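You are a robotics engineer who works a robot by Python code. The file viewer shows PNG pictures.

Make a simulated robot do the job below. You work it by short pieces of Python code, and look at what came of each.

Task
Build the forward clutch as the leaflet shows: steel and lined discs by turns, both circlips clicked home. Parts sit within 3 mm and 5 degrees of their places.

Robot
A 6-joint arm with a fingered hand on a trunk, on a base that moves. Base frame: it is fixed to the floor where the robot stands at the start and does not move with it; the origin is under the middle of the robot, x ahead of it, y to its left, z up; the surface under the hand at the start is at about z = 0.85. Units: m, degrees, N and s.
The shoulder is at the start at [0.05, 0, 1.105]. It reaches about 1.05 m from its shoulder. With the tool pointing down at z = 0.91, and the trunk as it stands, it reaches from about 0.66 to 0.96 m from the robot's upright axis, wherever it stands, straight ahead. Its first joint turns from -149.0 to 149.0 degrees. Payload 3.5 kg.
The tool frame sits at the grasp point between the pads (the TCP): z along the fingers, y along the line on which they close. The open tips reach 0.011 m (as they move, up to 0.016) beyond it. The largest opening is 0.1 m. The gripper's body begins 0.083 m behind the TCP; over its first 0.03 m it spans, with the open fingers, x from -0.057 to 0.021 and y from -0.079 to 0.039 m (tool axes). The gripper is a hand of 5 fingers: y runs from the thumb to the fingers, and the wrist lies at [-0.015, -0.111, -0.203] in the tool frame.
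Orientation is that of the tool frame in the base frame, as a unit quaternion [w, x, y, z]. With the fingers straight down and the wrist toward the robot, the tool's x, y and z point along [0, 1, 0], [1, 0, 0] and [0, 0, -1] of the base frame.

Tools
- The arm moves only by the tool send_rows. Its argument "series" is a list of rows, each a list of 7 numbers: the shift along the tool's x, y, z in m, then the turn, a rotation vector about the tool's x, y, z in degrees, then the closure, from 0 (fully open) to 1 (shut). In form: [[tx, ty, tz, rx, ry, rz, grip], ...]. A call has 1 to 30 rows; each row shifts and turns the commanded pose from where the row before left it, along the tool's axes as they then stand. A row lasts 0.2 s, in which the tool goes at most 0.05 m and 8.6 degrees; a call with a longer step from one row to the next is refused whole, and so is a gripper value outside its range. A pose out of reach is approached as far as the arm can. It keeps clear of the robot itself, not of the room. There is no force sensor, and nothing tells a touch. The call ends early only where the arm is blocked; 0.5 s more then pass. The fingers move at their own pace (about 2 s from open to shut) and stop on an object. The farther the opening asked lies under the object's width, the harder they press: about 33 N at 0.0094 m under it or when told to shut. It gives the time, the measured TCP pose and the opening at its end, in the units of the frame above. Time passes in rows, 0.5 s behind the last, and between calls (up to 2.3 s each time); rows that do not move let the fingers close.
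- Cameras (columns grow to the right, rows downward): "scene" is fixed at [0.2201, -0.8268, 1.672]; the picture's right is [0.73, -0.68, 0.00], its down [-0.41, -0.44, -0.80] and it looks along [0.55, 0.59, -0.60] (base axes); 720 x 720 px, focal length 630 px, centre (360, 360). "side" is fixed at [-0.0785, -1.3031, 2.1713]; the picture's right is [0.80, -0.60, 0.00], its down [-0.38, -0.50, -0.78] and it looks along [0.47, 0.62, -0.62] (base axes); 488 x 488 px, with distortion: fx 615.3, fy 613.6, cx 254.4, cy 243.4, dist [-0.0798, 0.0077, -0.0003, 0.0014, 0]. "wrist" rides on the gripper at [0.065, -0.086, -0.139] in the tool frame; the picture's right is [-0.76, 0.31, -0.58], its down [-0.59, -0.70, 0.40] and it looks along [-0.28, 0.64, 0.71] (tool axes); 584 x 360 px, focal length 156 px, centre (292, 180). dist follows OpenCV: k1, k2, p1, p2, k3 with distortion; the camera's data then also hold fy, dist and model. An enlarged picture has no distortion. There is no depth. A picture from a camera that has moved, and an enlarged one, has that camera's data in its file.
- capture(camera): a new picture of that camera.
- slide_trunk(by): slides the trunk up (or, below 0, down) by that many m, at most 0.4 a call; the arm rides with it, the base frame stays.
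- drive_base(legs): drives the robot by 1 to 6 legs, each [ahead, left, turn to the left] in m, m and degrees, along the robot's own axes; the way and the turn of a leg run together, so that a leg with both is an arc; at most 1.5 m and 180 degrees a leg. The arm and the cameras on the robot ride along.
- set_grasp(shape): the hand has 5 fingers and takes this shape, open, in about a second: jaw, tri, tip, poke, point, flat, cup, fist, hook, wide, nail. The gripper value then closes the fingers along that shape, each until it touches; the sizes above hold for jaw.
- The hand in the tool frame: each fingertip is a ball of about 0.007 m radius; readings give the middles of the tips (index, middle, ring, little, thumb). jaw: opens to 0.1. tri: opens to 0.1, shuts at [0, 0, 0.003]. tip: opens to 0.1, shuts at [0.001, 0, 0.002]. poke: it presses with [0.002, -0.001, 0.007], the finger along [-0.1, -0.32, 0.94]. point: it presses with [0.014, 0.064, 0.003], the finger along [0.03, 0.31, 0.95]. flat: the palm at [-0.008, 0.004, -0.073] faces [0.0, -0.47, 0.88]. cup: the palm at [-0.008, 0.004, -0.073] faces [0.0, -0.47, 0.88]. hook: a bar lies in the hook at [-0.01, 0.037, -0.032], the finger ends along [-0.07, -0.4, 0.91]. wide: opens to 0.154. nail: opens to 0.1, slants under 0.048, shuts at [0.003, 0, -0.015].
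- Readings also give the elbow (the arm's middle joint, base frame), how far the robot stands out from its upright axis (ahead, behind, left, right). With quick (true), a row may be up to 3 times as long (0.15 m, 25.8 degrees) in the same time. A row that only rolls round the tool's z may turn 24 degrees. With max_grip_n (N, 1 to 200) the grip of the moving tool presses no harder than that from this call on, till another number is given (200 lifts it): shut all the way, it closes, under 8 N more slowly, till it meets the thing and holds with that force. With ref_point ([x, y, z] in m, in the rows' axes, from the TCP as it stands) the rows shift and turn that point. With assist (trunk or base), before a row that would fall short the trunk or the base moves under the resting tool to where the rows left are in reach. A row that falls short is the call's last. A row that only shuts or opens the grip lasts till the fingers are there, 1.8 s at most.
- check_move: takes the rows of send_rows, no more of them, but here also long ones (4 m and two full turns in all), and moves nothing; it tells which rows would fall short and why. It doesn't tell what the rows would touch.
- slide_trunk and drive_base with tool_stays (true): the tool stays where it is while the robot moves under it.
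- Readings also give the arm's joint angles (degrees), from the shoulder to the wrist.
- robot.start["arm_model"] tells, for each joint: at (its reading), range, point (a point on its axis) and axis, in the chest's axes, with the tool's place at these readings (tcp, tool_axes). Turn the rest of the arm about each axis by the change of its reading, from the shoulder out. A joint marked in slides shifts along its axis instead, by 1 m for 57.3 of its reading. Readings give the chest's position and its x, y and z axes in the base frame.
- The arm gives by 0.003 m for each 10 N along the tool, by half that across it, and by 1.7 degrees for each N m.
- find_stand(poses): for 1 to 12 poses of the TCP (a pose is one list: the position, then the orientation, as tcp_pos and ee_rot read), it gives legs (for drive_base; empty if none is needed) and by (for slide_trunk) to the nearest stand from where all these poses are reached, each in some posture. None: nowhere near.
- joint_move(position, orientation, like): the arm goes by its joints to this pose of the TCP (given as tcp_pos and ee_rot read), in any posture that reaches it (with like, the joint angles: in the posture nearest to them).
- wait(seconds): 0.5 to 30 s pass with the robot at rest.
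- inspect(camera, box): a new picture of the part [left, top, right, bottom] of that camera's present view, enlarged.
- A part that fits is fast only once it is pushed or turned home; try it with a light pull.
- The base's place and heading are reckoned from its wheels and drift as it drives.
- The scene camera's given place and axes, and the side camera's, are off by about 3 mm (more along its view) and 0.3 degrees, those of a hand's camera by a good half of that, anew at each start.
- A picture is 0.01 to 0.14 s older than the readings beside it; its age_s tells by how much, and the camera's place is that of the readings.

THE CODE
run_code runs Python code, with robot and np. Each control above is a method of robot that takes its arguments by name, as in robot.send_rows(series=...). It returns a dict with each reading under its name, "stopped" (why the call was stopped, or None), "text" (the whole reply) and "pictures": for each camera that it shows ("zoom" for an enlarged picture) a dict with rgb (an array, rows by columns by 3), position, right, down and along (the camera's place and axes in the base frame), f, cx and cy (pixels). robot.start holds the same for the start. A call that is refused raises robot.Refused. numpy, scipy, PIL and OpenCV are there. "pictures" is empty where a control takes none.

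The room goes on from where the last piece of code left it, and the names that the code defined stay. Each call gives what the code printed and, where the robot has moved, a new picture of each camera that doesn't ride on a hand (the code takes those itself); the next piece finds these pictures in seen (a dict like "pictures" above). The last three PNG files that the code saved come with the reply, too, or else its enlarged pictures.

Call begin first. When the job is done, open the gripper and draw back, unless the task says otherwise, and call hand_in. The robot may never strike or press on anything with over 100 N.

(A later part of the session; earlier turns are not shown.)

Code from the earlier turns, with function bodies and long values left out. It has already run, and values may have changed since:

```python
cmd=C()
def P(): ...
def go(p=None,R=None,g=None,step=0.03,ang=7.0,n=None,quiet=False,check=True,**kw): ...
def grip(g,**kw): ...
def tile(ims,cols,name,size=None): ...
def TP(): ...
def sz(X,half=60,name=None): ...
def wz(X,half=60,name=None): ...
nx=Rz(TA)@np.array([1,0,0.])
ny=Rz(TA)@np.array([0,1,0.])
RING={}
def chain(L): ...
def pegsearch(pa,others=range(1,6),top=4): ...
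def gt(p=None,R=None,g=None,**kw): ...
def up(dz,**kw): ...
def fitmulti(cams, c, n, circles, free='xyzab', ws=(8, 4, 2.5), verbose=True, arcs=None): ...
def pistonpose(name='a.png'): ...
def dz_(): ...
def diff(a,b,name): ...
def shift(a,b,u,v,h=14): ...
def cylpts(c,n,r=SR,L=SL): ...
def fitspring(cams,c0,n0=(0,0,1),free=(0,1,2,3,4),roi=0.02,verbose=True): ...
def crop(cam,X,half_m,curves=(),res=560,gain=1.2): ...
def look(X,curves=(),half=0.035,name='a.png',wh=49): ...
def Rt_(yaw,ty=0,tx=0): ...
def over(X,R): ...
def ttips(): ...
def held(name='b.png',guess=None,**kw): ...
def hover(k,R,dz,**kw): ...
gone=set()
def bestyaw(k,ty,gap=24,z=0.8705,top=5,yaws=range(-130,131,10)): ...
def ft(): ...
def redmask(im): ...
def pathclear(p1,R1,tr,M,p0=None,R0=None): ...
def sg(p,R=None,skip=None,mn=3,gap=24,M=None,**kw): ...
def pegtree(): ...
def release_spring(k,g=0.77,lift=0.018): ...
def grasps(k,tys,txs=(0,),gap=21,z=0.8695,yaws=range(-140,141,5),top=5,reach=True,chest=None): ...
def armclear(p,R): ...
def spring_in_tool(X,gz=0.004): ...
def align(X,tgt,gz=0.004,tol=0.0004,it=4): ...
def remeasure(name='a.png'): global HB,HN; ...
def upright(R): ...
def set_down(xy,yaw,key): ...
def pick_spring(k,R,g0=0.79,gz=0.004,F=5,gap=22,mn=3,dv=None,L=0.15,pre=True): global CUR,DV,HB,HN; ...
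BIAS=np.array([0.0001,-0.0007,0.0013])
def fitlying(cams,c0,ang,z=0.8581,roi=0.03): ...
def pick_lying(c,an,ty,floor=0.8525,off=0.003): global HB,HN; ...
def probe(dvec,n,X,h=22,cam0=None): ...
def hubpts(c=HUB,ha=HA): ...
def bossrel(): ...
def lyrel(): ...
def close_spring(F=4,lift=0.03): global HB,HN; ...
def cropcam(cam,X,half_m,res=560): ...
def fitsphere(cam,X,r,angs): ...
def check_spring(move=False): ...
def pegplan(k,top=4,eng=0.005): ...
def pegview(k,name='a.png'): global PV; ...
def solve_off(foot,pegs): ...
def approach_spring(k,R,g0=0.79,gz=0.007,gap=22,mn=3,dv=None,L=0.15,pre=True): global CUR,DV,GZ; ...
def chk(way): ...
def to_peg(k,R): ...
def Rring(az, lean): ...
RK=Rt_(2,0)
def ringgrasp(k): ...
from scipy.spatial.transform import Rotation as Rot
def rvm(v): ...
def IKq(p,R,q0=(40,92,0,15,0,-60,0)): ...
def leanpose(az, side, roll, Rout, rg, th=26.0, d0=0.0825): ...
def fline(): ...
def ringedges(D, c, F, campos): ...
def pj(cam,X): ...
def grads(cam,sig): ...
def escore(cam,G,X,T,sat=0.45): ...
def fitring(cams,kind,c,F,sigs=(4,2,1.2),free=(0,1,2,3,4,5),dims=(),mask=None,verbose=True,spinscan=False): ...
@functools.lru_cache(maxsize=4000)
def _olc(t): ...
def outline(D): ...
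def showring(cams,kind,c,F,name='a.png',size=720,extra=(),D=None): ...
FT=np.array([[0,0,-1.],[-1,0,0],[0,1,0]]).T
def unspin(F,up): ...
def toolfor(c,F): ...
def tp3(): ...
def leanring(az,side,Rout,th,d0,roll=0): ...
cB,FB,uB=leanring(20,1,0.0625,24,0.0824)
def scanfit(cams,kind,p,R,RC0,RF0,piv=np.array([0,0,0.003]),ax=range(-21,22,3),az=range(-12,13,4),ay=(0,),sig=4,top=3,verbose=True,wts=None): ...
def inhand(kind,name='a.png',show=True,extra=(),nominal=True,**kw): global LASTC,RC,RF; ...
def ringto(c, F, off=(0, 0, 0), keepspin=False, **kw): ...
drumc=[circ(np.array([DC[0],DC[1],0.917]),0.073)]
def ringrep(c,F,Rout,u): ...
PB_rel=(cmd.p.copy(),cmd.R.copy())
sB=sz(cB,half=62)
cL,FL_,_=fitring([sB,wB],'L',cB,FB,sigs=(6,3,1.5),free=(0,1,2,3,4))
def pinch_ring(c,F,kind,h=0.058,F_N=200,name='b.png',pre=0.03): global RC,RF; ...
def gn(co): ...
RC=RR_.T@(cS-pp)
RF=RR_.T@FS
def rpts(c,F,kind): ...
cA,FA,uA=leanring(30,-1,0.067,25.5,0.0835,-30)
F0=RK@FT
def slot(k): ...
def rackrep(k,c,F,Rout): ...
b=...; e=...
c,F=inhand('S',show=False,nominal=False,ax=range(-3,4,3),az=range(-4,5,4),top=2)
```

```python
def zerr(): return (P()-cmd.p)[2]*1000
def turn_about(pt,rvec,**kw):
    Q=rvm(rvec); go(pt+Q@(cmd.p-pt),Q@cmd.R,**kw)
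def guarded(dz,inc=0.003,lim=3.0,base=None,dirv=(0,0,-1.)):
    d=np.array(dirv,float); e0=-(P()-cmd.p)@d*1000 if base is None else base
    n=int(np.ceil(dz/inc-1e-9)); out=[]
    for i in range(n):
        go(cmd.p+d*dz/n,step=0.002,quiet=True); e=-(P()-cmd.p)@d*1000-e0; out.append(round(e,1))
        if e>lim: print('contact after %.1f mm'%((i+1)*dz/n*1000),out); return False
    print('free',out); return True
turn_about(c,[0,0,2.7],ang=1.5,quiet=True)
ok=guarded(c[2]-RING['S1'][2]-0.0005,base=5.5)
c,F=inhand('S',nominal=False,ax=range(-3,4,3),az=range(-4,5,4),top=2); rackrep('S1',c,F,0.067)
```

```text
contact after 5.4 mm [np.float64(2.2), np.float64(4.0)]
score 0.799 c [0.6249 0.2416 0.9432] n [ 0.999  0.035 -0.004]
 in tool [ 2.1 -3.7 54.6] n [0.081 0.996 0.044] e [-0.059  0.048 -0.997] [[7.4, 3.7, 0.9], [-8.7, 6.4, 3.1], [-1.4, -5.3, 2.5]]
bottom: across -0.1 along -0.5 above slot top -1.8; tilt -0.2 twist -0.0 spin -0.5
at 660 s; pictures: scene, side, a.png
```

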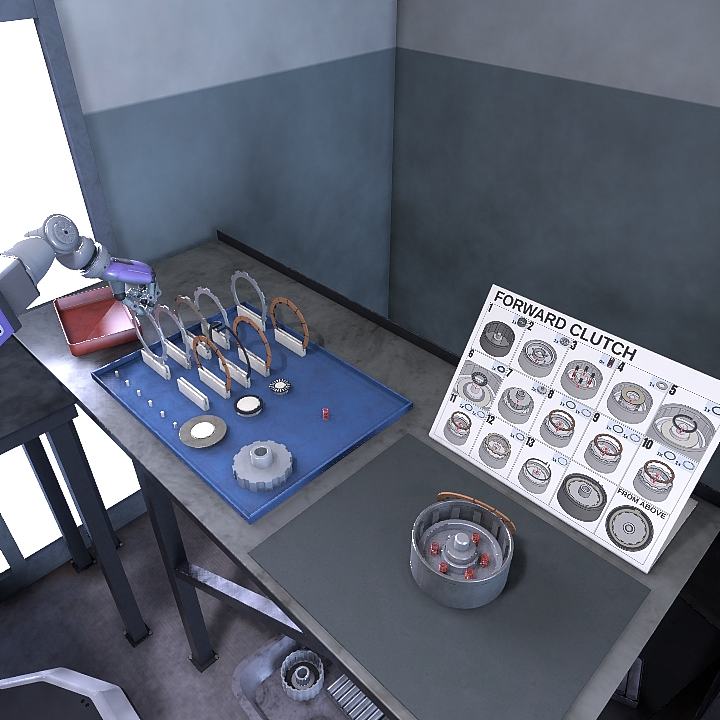

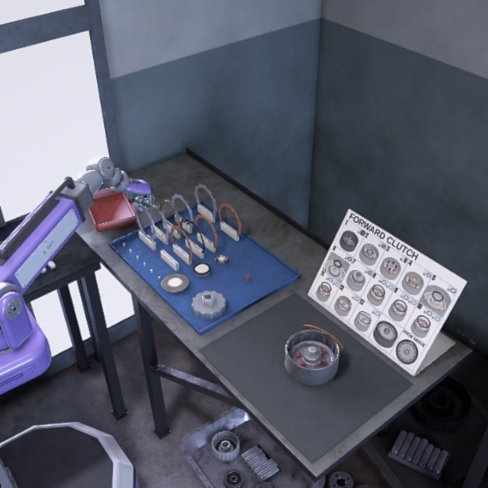

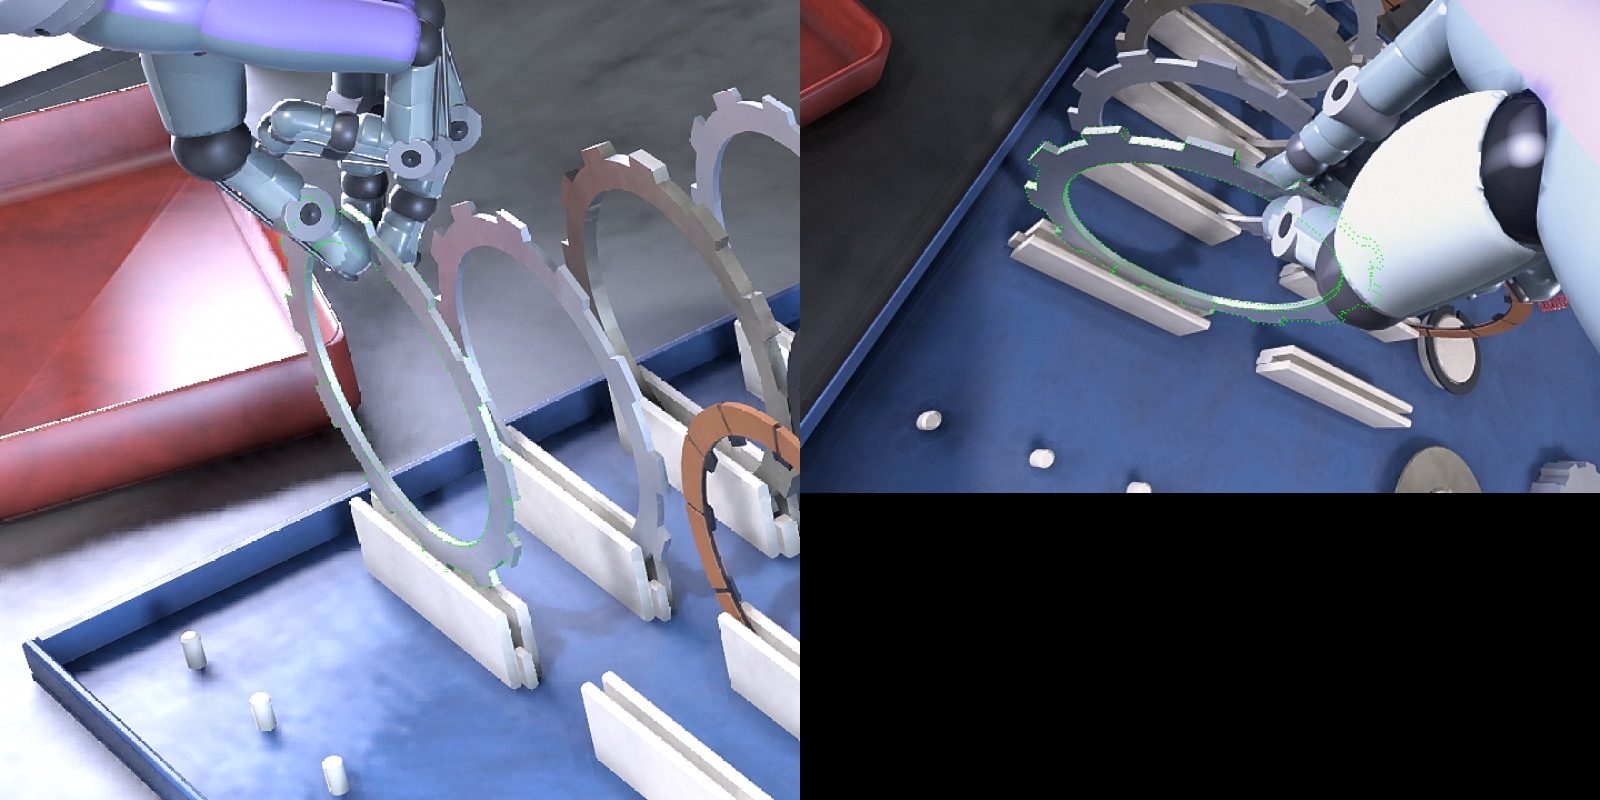

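```python
up(0.0065,step=0.003)
for s_ in (0.0007,-0.0014):
    go(cmd.p+nx*s_,n=2,quiet=True)
    c,F=inhand('S',show=False,nominal=False,ax=range(-3,4,3),az=range(-4,5,4),top=2); rackrep('S1',c,F,0.067)
    z0=cmd.p[2]
    ok=guarded(0.009,inc=0.0023,base=5.5,lim=2.6)
    if ok: break
    up(z0-cmd.p[2],step=0.003)
c,F=inhand('S',show=False,nominal=False,ax=range(-3,4,3),az=range(-4,5,4),top=2); rackrep('S1',c,F,0.067)
b=RING['S1']*[1,1,0]+[0,0,0.88]
showring([sz(b,half=25),wz(b,49)],'S',c,F,name='b.png',size=800)
```

```text
t 660.9 tcp [0.6272 0.2418 1.0065] err mm [-0.2 -2.   6.8] rot err [ 0.   -0.19 -0.03] gap 0.0 q [-27.9, 100.9, 0.0, 2.5, -22.6, -68.0, 31.9] trunk [-0.6, 0.11] stop None
score 0.772 c [0.6257 0.2425 0.9454] n [ 0.998  0.055 -0.011]
 in tool [ 2.2 -4.1 57.5] n [0.1   0.994 0.049] e [-0.077  0.057 -0.995] [[7.4, 3.7, 0.9], [-7.9, 5.9, 2.6], [-1.4, -5.3, 2.5]]
bottom: across 0.3 along 0.3 above slot top 0.4; tilt -0.6 twist 1.2 spin -1.5
contact after 4.5 mm [np.float64(1.9), np.float64(3.6)]
t 663.4 tcp [0.6259 0.2424 1.0064] err mm [-2.2 -1.4  6.7] rot err [ 0.09 -0.11 -0.19] gap 0.0 q [-27.9, 101.0, 0.0, 2.6, -22.6, -68.1, 31.8] trunk [-0.6, 0.11] stop None
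score 0.806 c [0.6246 0.2422 0.9455] n [ 0.999  0.054 -0.009]
 in tool [ 2.3 -3.6 57.2] n [0.1   0.994 0.046] e [-0.063  0.053 -0.997] [[7.4, 3.7, 0.9], [-7.9, 5.9, 2.6], [-1.3, -5.0, 2.0]]
bottom: across -0.7 along 0.1 above slot top 0.5; tilt -0.5 twist 1.1 spin -0.7
contact after 6.7 mm [np.float64(0.3), np.float64(2.4), np.float64(3.8)]
t 667.2 tcp [0.6256 0.2418 1.0062] err mm [-1.1 -1.9  6.5] rot err [ 0.08 -0.27 -0.02] gap 0.0 q [-27.9, 101.0, 0.0, 2.5, -22.6, -68.1, 31.9] trunk [-0.6, 0.11] stop None
score 0.802 c [0.6249 0.2413 0.9458] n [ 1.     0.027 -0.012]
 in tool [ 1.3 -3.7 57.1] n [0.072 0.996 0.052] e [-0.051  0.056 -0.997] [[7.0, 5.0, 1.0], [-9.9, 5.4, 3.2], [-0.3, -5.6, 1.9]]
bottom: across -0.6 along -0.8 above slot top 0.8; tilt -0.7 twist -0.4 spin -0.1
at 667 s; pictures: scene, side, b.png
```

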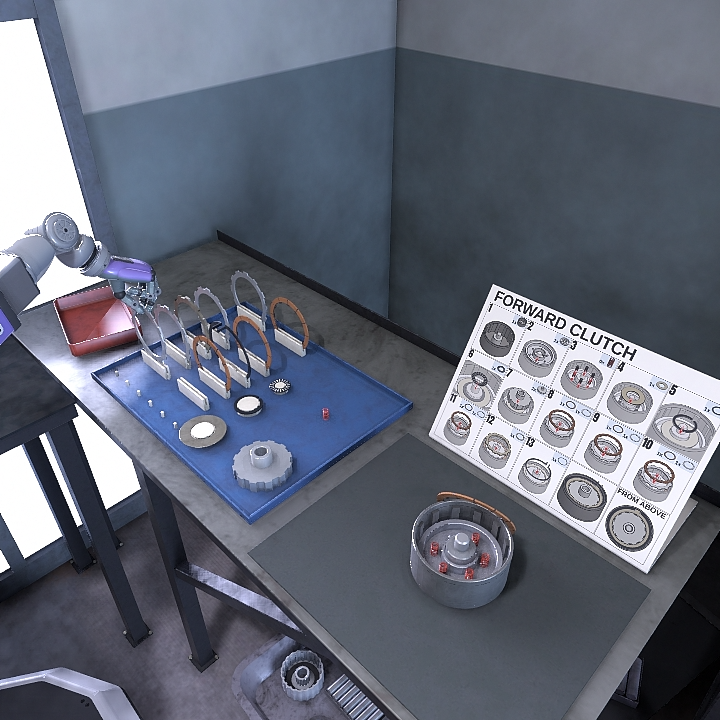

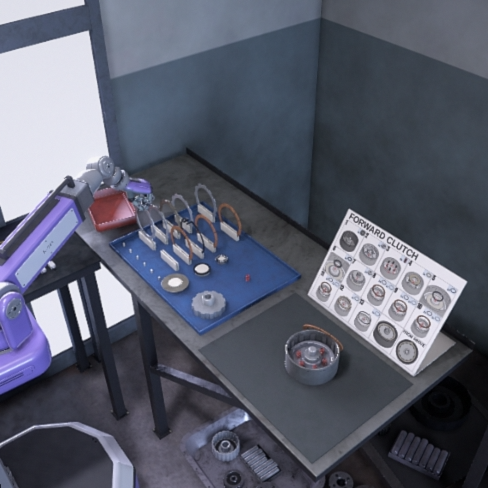

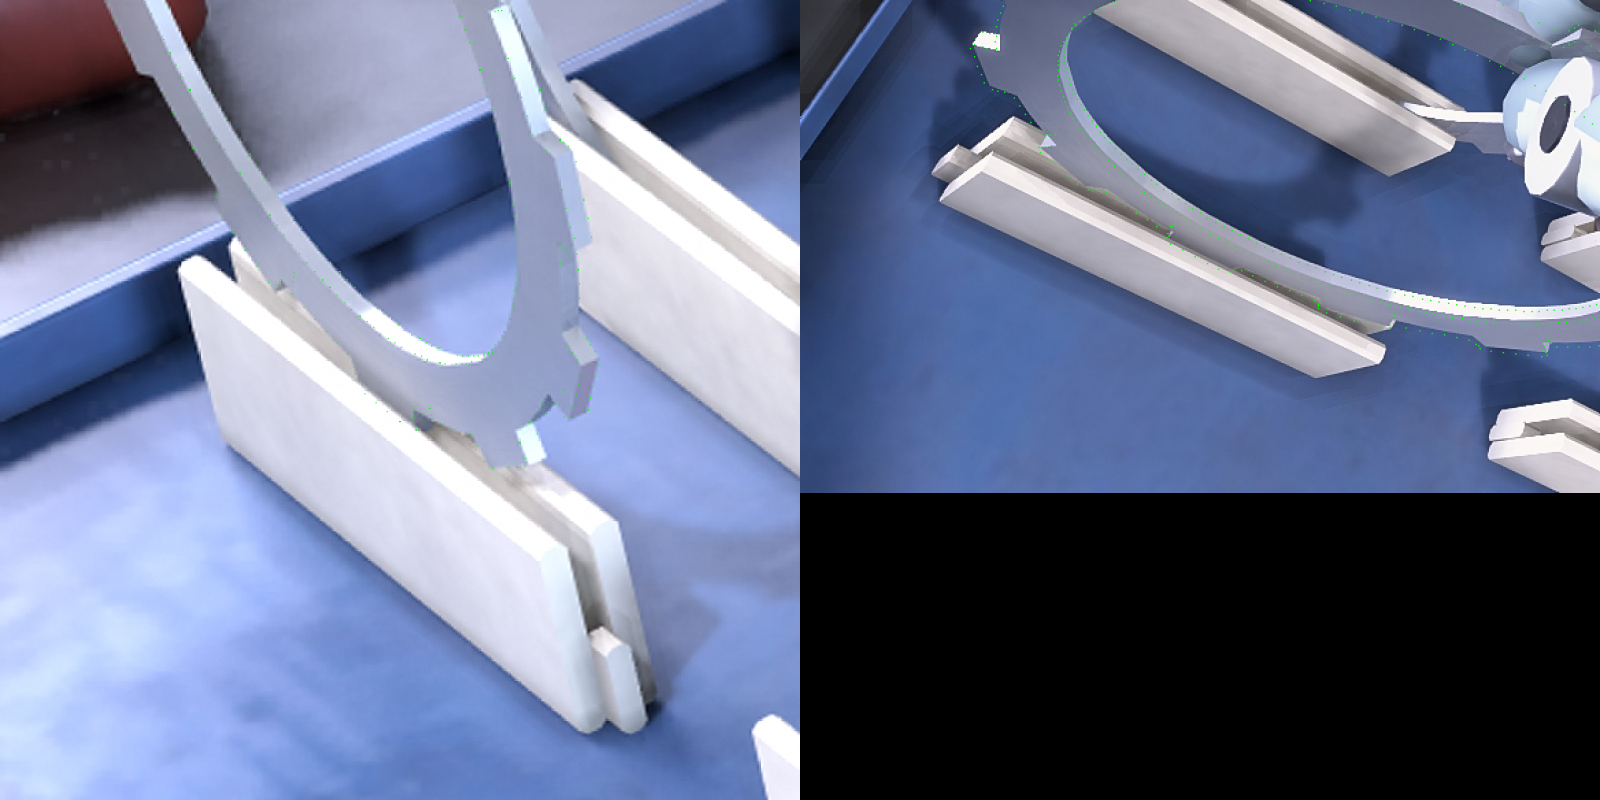

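```python
ims=[]
for s_ in (0.0020,0.0008):
    go(cmd.p+nx*s_,n=2,quiet=True)
    c,F=inhand('S',show=False,nominal=False,ax=range(-3,4,3),az=range(-4,5,4),top=2); rackrep('S1',c,F,0.067)
    z0=cmd.p[2]
    ok=guarded(0.009,inc=0.0023,base=5.8,lim=2.3)
    c,F=inhand('S',show=False,nominal=False,ax=range(-3,4,3),az=range(-4,5,4),top=2); rackrep('S1',c,F,0.067)
    ims+=[crop(sz(b,half=20),b,0.02,res=600),crop(wz(b,49),b,0.03,res=600)]
    if ok: break
    up(z0-cmd.p[2],step=0.003)
tile(ims,2,'b.png')
```

```text
score 0.801 c [0.626  0.2409 0.9464] n [ 0.999  0.028 -0.023]
 in tool [ 1.3 -4.4 56.5] n [0.073 0.995 0.062] e [-0.055  0.066 -0.996] [[7.0, 5.0, 1.0], [-9.9, 5.4, 3.2], [-0.3, -5.6, 1.9]]
bottom: across -0.3 along -1.2 above slot top 1.4; tilt -1.3 twist -0.4 spin -0.3
contact after 4.5 mm [np.float64(-0.0), np.float64(3.6)]
score 0.807 c [0.626  0.2416 0.9443] n [ 0.999  0.029 -0.024]
 in tool [ 1.1 -4.5 55.5] n [0.076 0.995 0.064] e [-0.042  0.067 -0.997] [[7.0, 5.0, 1.0], [-9.9, 5.4, 3.2], [-0.3, -5.6, 1.9]]
bottom: across -0.3 along -0.6 above slot top -0.7; tilt -1.4 twist -0.4 spin 0.4
t 670.0 tcp [0.6266 0.2421 1.0053] err mm [-2.1 -1.7  5.6] rot err [ 0.09 -0.11 -0.03] gap 0.0 q [-27.9, 101.0, 0.0, 2.7, -22.6, -68.1, 31.8] trunk [-0.6, 0.11] stop None
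score 0.802 c [0.626  0.2416 0.9461] n [ 0.999  0.028 -0.024]
 in tool [ 1.4 -4.5 56.3] n [0.074 0.995 0.063] e [-0.054  0.067 -0.996] [[7.0, 5.0, 1.0], [-9.9, 5.4, 3.2], [-0.3, -5.6, 1.9]]
bottom: across -0.4 along -0.5 above slot top 1.1; tilt -1.4 twist -0.4 spin -0.3
contact after 4.5 mm [np.float64(1.1), np.float64(3.5)]
score 0.801 c [0.6264 0.2424 0.9433] n [ 0.999  0.039 -0.027]
 in tool [ 1.6 -4.8 56.3] n [0.086 0.994 0.065] e [-0.059  0.07  -0.996] [[7.0, 5.0, 1.0], [-9.1, 6.2, 3.3], [-0.3, -5.6, 1.9]]
bottom: across -0.1 along 0.2 above slot top -1.6; tilt -1.6 twist 0.2 spin -0.6
t 672.8 tcp [0.6278 0.243  1.0065] err mm [-1.7 -0.8  6.8] rot err [ 0.01 -0.03 -0.19] gap 0.0 q [-27.8, 101.0, 0.0, 2.7, -22.5, -68.1, 31.8] trunk [-0.6, 0.11] stop None
at 673 s; pictures: scene, side, b.png
```

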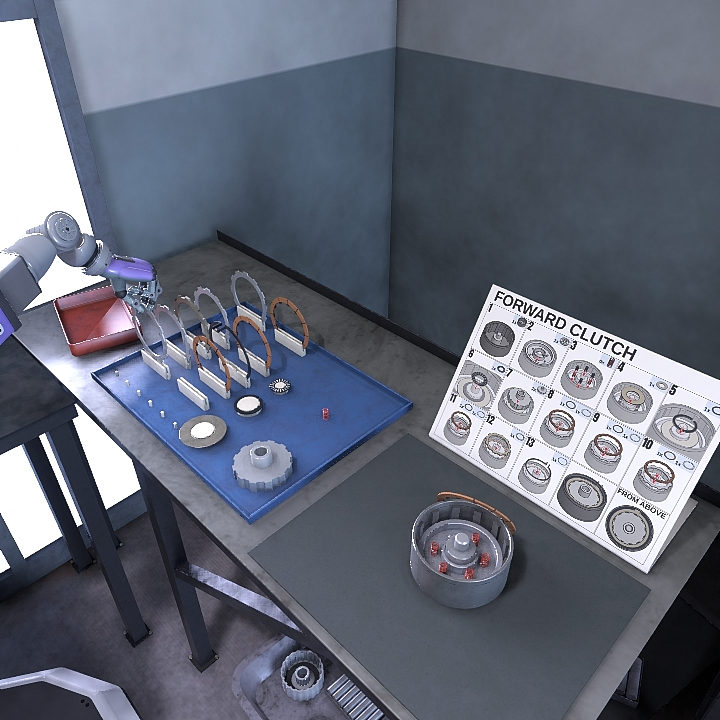

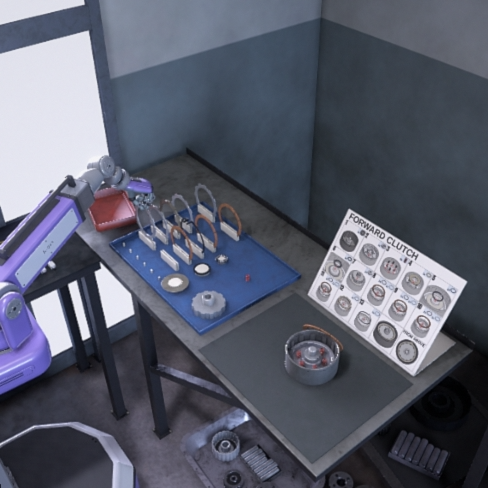

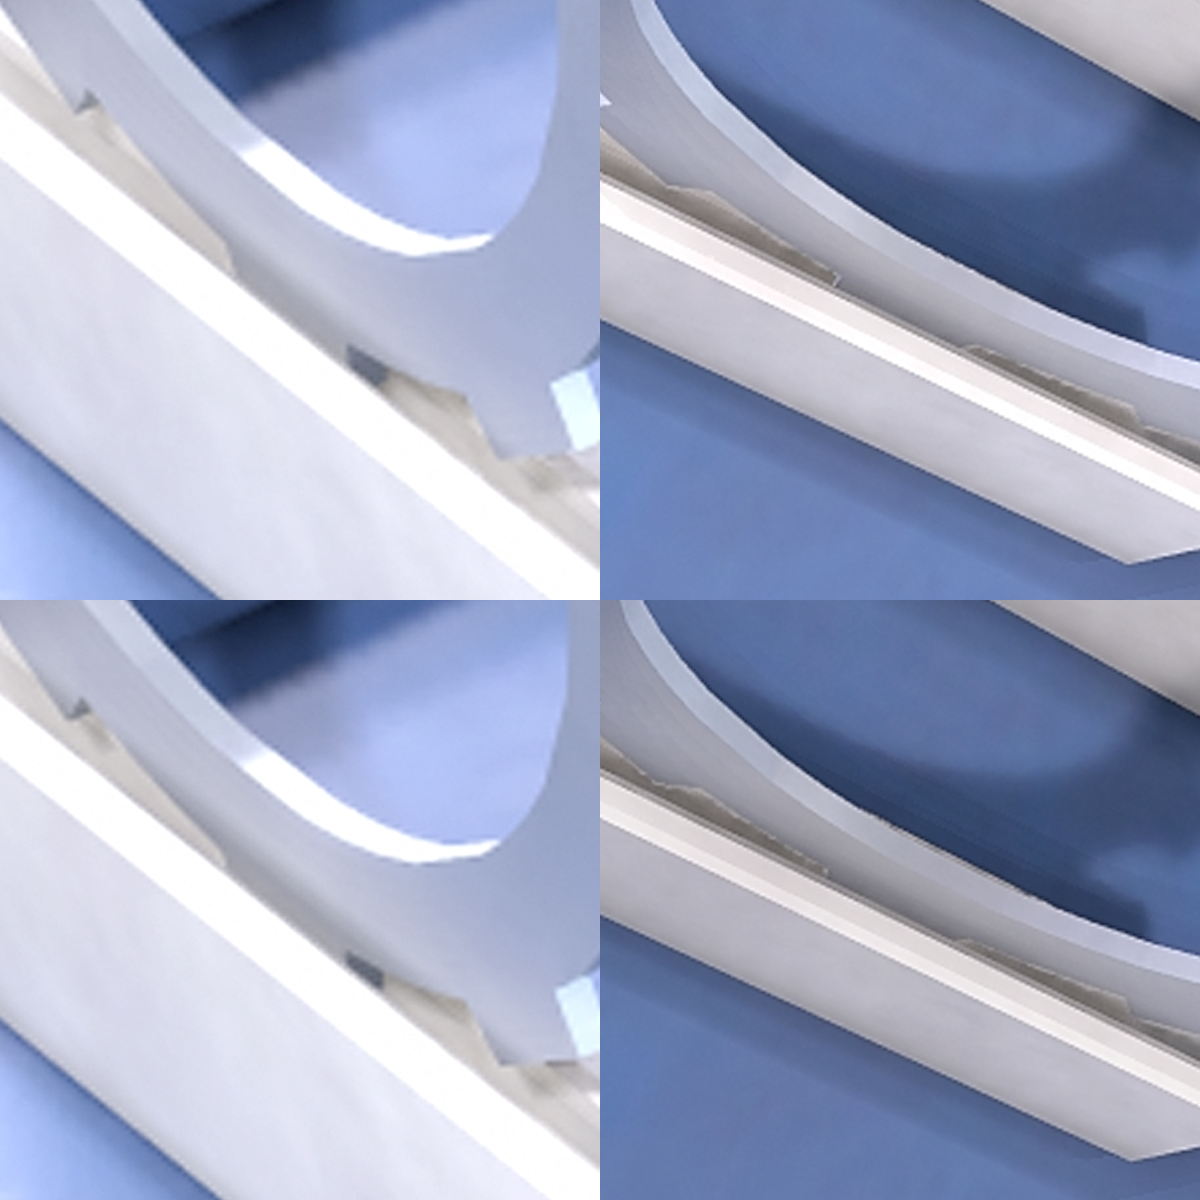

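```python
for i in range(6):
    go(cmd.p-nx*0.001,n=2,quiet=True)
    p,R=TP(); cams=[sz(p+R@RC,half=62),wz(p+R@RC,110)]
    c,F,_=fitring(cams,'S',p+R@RC,R@RF,sigs=(2.5,1.2),verbose=False); RC=R.T@(c-p); RF=R.T@F
    print(i,'hand %.1f read %.1f'%((cmd.p-RING['S1'])@nx*1000,(P()-RING['S1'])@nx*1000),'in-hand tilt %.3f'%RF[2,2],end=' '); rackrep('S1',c,F,0.067)
```

```text
0 hand 3.8 read 3.2 in-hand tilt 0.064 bottom: across -0.3 along -0.4 above slot top 1.5; tilt -1.5 twist 0.4 spin -0.1
1 hand 2.8 read 2.6 in-hand tilt 0.059 bottom: across -0.2 along 0.2 above slot top 1.2; tilt -1.1 twist 0.4 spin 0.1
2 hand 1.8 read 0.1 in-hand tilt 0.053 bottom: across -0.6 along -0.0 above slot top 1.5; tilt -0.8 twist 0.4 spin 0.5
3 hand 0.8 read 0.8 in-hand tilt 0.048 bottom: across -1.2 along -0.1 above slot top 1.9; tilt -0.5 twist 0.2 spin -0.0
4 hand -0.2 read 0.3 in-hand tilt 0.047 bottom: across -1.2 along -0.1 above slot top 1.4; tilt -0.4 twist 0.1 spin -0.2
5 hand -1.2 read -1.0 in-hand tilt 0.032 bottom: across -1.1 along -0.0 above slot top 1.5; tilt 0.5 twist 0.1 spin -0.5
at 677 s; pictures: scene, side, 1417_zoom.png, 1420_zoom.png, 1421_zoom.png
```

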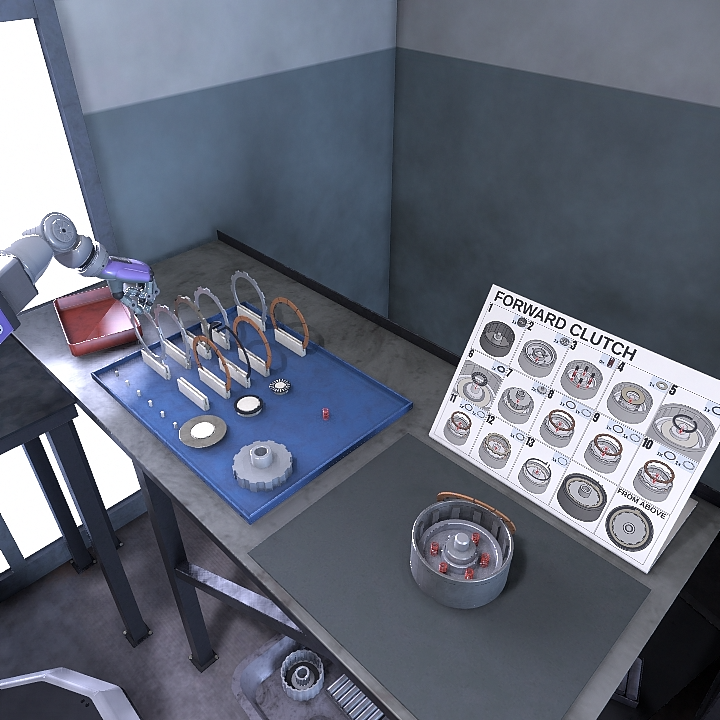

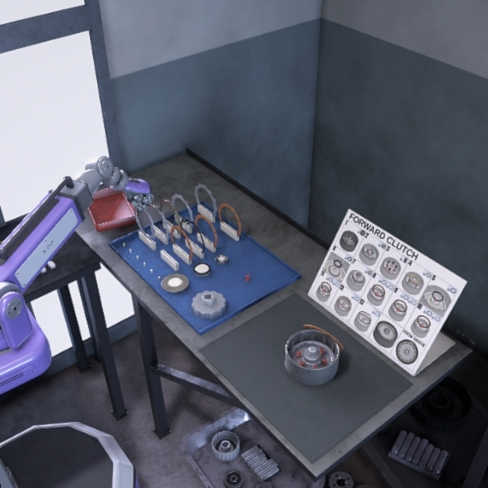

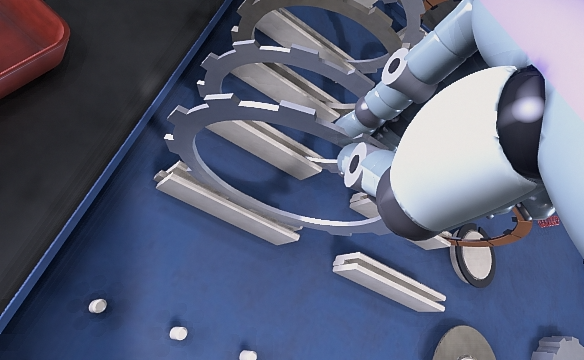

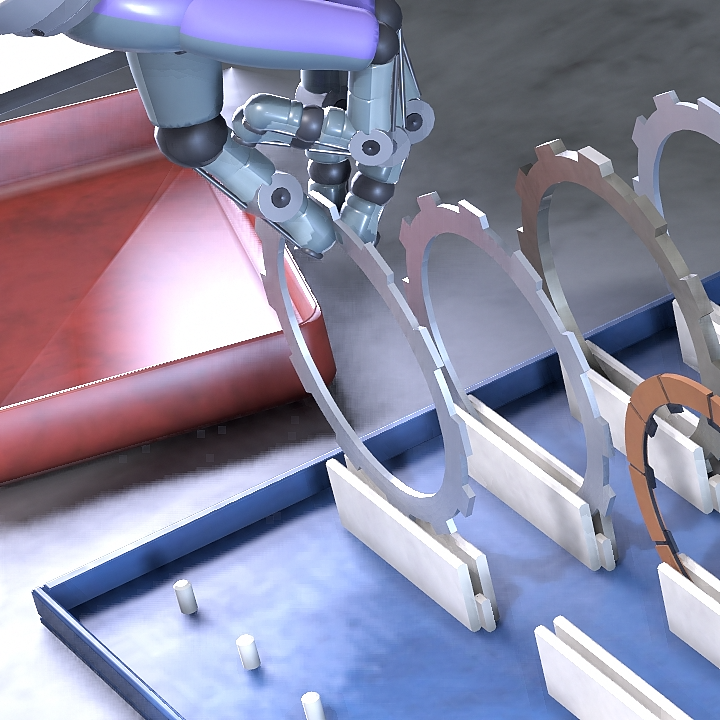

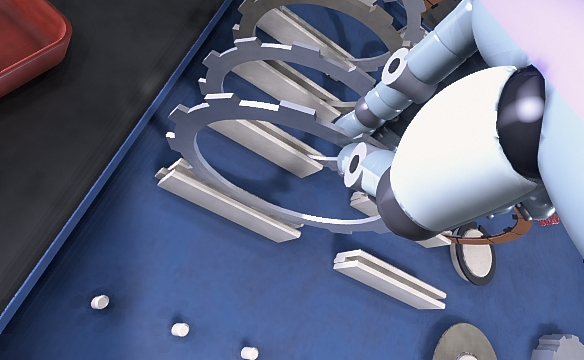

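```python
def quickfit(kind):
    global RC,RF,LASTC
    p,R=TP(); cams=[sz(p+R@RC,half=62),wz(p+R@RC,110)]
    c,F,_=fitring(cams,kind,p+R@RC,R@RF,sigs=(3,1.3),verbose=False,free=(0,1,2,3,4) if kind=='L' else (0,1,2,3,4,5)); RC=R.T@(c-p); RF=R.T@F; LASTC=cams
    return c,F
for it in range(4):
    go(cmd.p+nx*(0.0014 if it==0 else 0.0006),n=2,quiet=True)
    c,F=quickfit('S'); print('hand %.1f'%((cmd.p-RING['S1'])@nx*1000),'in-hand tilt %.3f'%RF[2,2],end=' '); rackrep('S1',c,F,0.067)
    z0=cmd.p[2]
    ok=guarded(0.009,inc=0.003,base=5.8,lim=2.5)
    if ok: break
    up(z0-cmd.p[2],step=0.003,quiet=True)
c,F=quickfit('S'); rackrep('S1',c,F,0.067)
showring(LASTC,'S',c,F)
```

```text
hand 0.2 in-hand tilt 0.045 bottom: across -1.1 along -0.3 above slot top 0.7; tilt -0.3 twist 0.2 spin -0.3
free [np.float64(-0.1), np.float64(0.5), np.float64(0.9)]
bottom: across -1.2 along -0.3 above slot top -7.1; tilt 0.2 twist 0.2 spin -0.3
at 680 s; pictures: scene, side, a.png
```

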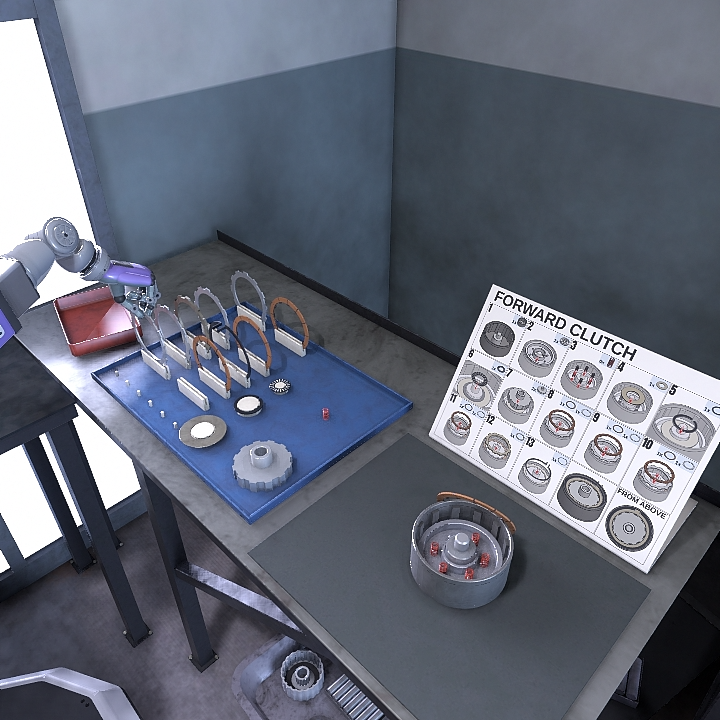

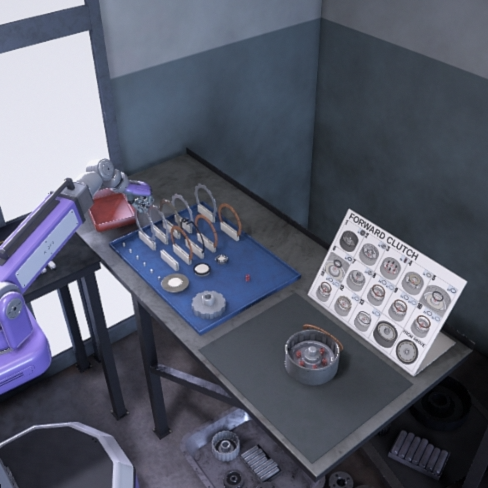

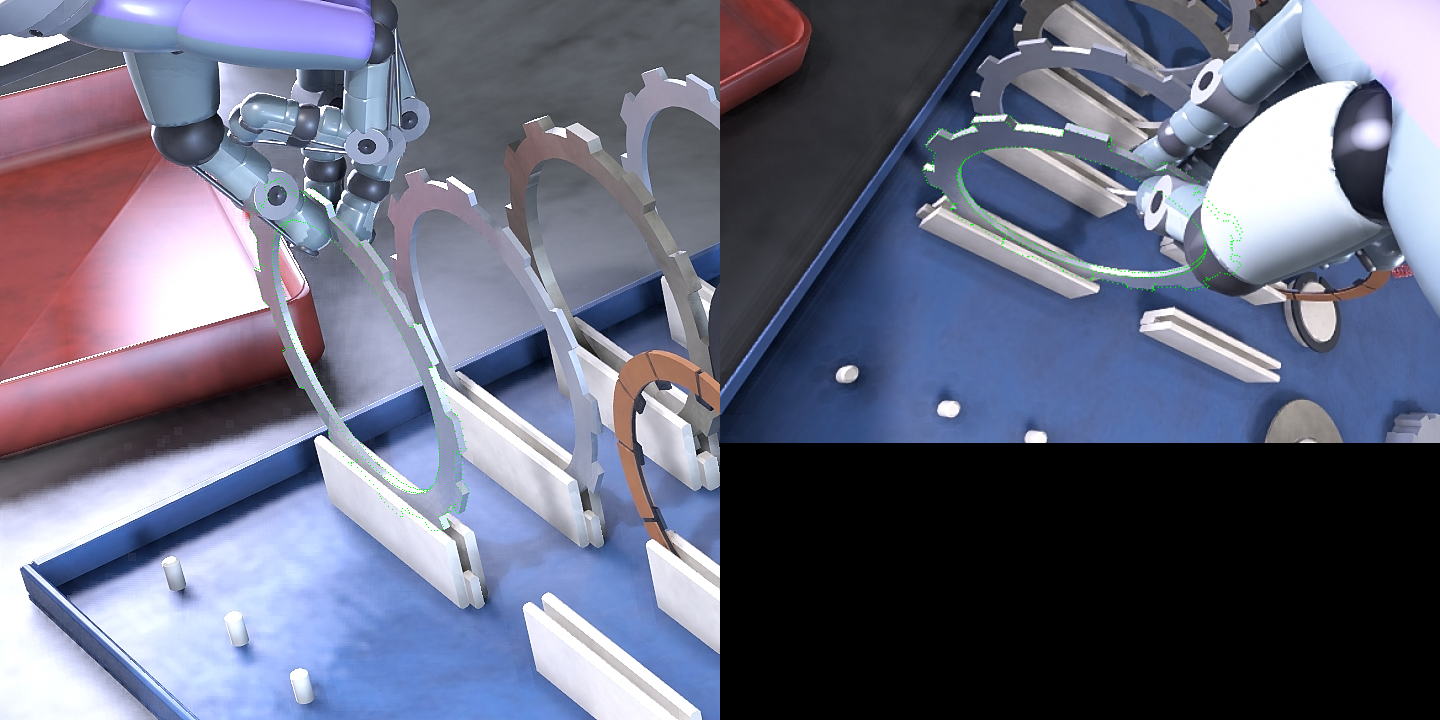

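```python
go(cmd.p+nx*0.0005,n=2,quiet=True)
ok=guarded(c[2]-RING['S1'][2]-0.0005,inc=0.003,base=5.8,lim=2.5)
c,F=quickfit('S'); rackrep('S1',c,F,0.067); print(c-RING['S1'])
showring(LASTC,'S',c,F)
```

```text
free [np.float64(0.5), np.float64(-0.4), np.float64(-1.0), np.float64(0.6), np.float64(0.2), np.float64(-0.3), np.float64(1.5)]
bottom: across -0.1 along 1.0 above slot top -23.8; tilt 0.9 twist 0.3 spin -0.5
[-0.0011  0.001   0.0021]
at 685 s; pictures: scene, side, a.png
```

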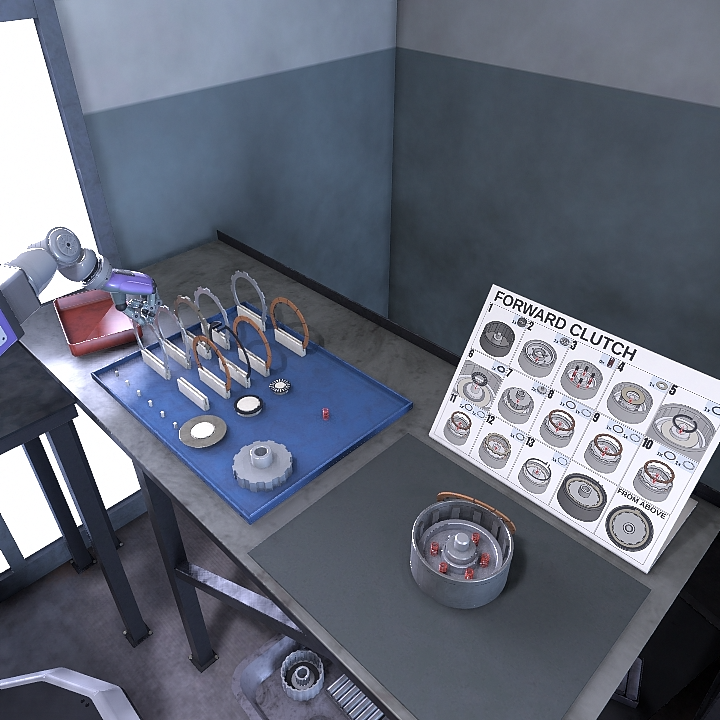

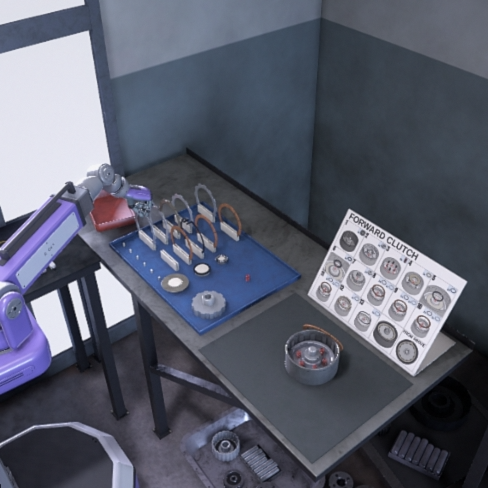

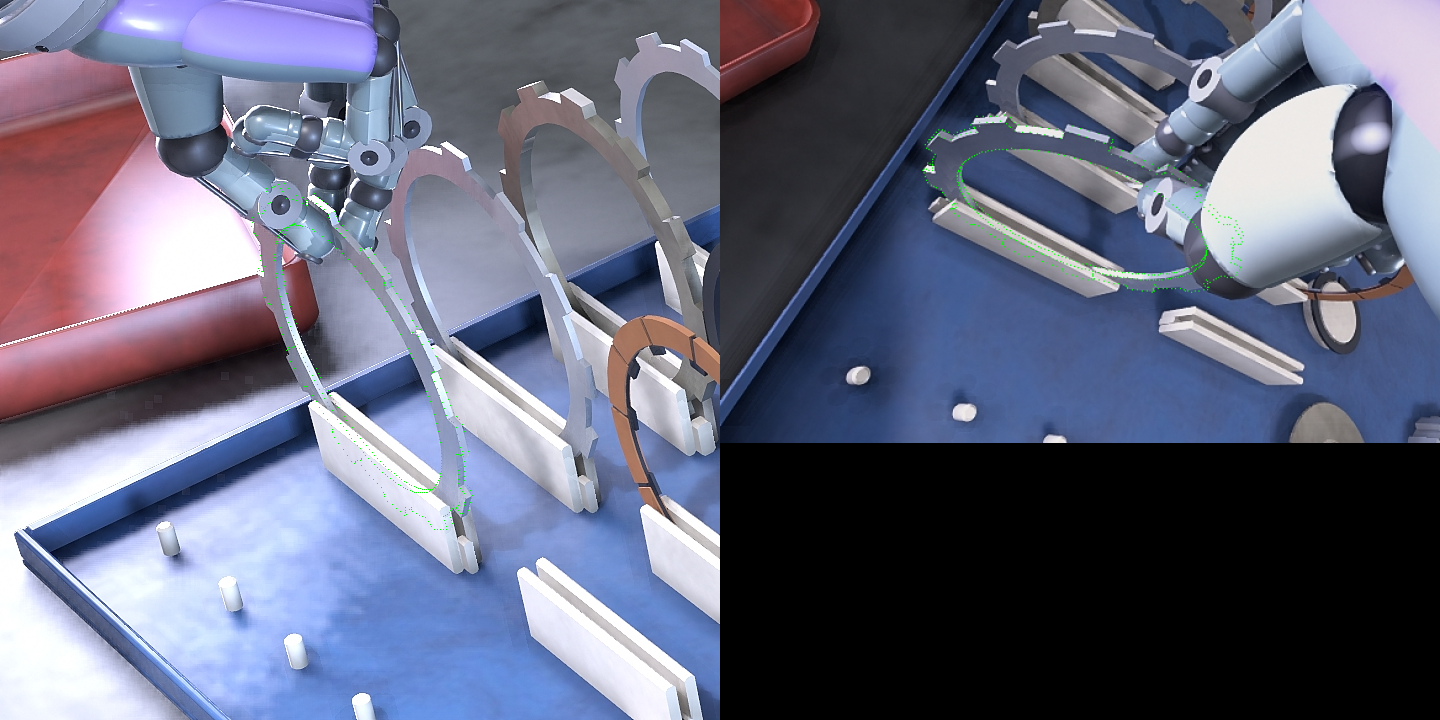

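```python
grip(0.92); grip(0.8); print(tp3())
up(0.035,step=0.008,quiet=True)
cams=[sz(RING['S1'],half=50),wz(RING['S1'],100)]
c,F,_=fitring(cams,'S',c,F,sigs=(4,2,1.2)); rackrep('S1',c,F,0.067); print(c-RING['S1'])
RF_RACK={'S1':(c.copy(),F.copy())}
showring(cams,'S',c,F,name='b.png')
gone.discard('S1')
up(0.04,quiet=True)
go(np.array([0.70,-0.10,1.06]),RK,quiet=True)
RB=FL_@FT.T; pB=cL-RB[:,2]*0.0575
print(np.degrees(Rot.from_matrix(RB.T@PB_rel[1]).as_rotvec()), (pB-BIAS-PB_rel[0])*1000)
gt(pB-RB[:,2]*0.035+[-0.01,0,0.04],RB,quiet=True)
gt(pB-RB[:,2]*0.03,RB,step=0.012)
wB2=wz(cL,110)
c,F,_=fitring([sB,wB2],'L',cL,FL_,sigs=(4,2,1.5),free=(0,1,2,3,4)); ringrep(c,F,0.0625,uB)
showring([sB,wB2],'L',c,F,extra=drumc)
```

```text
[[9.5, 16.7, 4.1], [-9.8, 17.0, 2.5], [0.0, -17.6, 2.7]]
ring c [0.6243 0.2437 0.92  ] n [0.999 0.035 0.001] score 0.657 {}
bottom: across -0.3 along 1.6 above slot top -25.0; tilt 0.0 twist 0.0 spin -0.9
[-0.0004  0.0016  0.0009]
[-4.1345  0.5047  3.9368] [-0.3348 -1.0926 -0.3879]
t 697.5 tcp [ 0.7365 -0.5007  0.9948] err mm [-2.1 -1.2  5. ] rot err [ 0.04  0.01 -0.36] gap 0.018 q [48.0, 92.4, 0.0, 16.8, 57.9, -71.2, -75.3] trunk [-0.6, 0.11] stop None
ring c [ 0.7724 -0.4879  0.9098] n [0.869 0.291 0.399] score 0.637 {}
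bottom: dist 82.0 lat -1.5 z -0.0; lean 23.5; az err -1.5
at 698 s; pictures: scene, side, b.png, a.png
```

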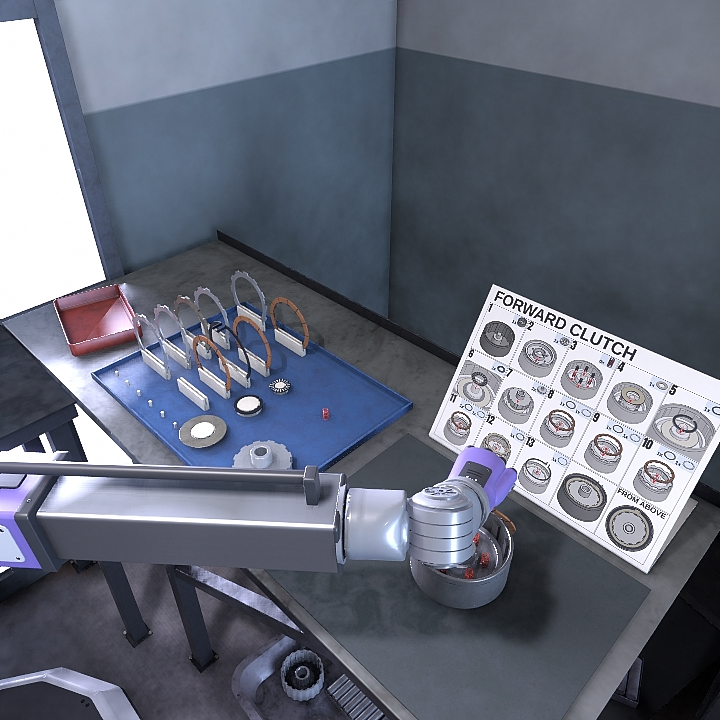

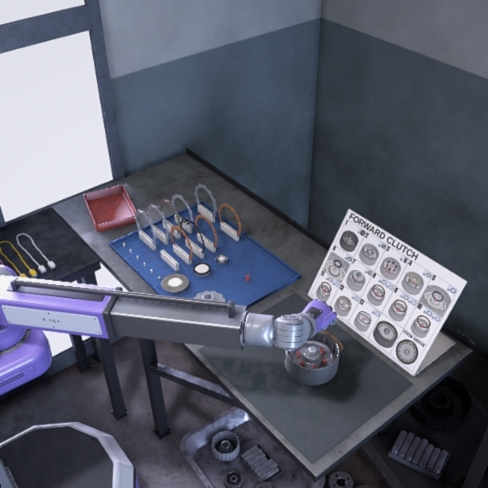

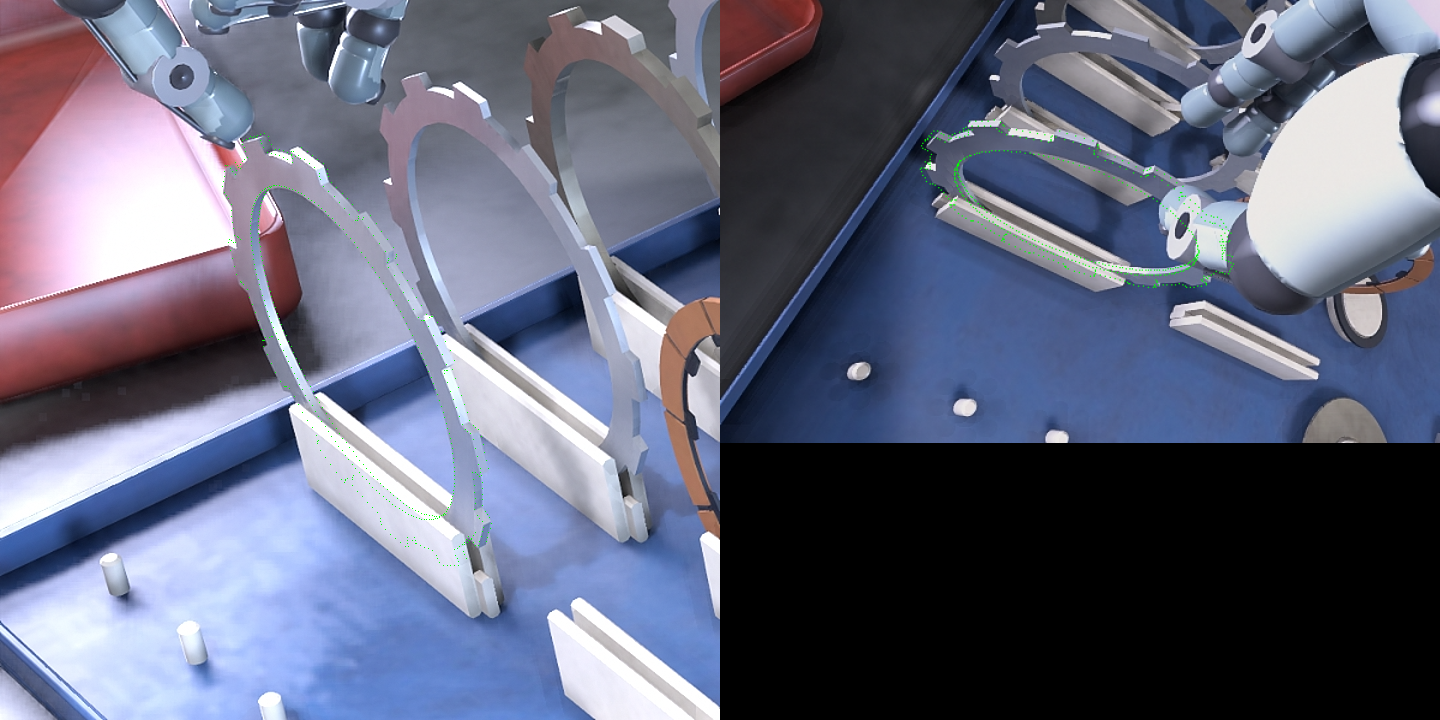

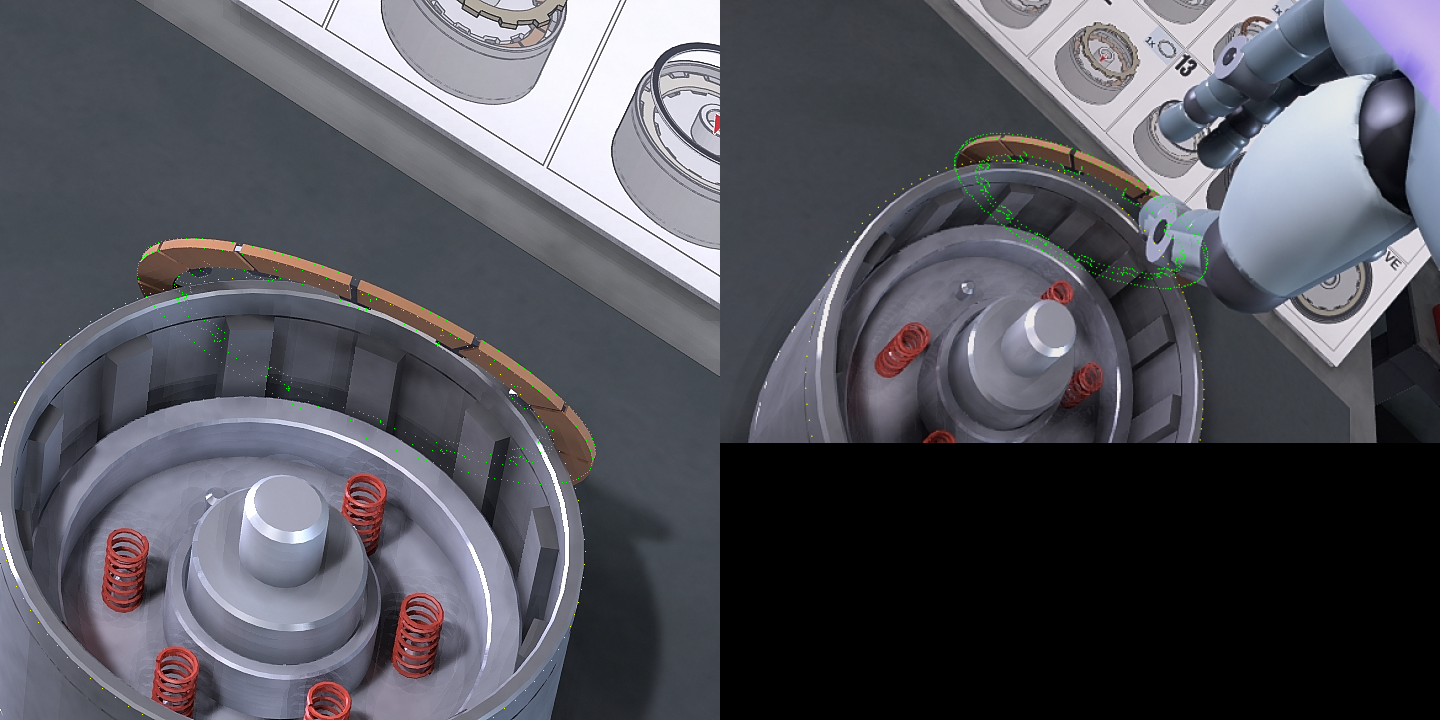

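```python
cL2=(c+cL)/2
pinch_ring(cL2,FL_,'L',h=0.0572)
go(cmd.p+uB*0.004+[0,0,0.004],step=0.002,quiet=True)
go(cmd.p+uB*0.018+[0,0,0.03],step=0.008,quiet=True); print(tp3())
go(cmd.p+[0,0,0.06],step=0.015,quiet=True)
c,F=inhand('L',nominal=False,ax=range(-9,10,3),az=range(-8,9,4),ay=(-3,0,3))
```

```text
t 699.3 tcp [ 0.7475 -0.4949  0.9675] err mm [-2.9  0.3  6. ] rot err [ 0.04  0.01 -0.36] gap 0.018 q [47.1, 90.3, 0.0, 17.0, 58.3, -69.4, -76.7] trunk [-0.6, 0.11] stop None
[[8.4, 5.7, 2.3], [-11.5, 4.6, 4.1], [-0.1, -5.5, 3.3]]
RC [-1.3  0.4 59.1]
[[8.8, 5.7, 1.5], [-8.5, 4.5, 4.0], [0.8, -6.5, 3.5]]
score 0.704 c [ 0.7922 -0.4809  1.0015] n [0.89  0.227 0.395]
 in tool [-1.6 -0.9 60.8] n [-0.066  0.998  0.003] e [ 0.051  0.006 -0.999] [[8.8, 5.7, 1.5], [-8.5, 4.5, 4.0], [0.8, -6.5, 3.5]]
at 705 s; pictures: scene, side, b.png, a.png
```

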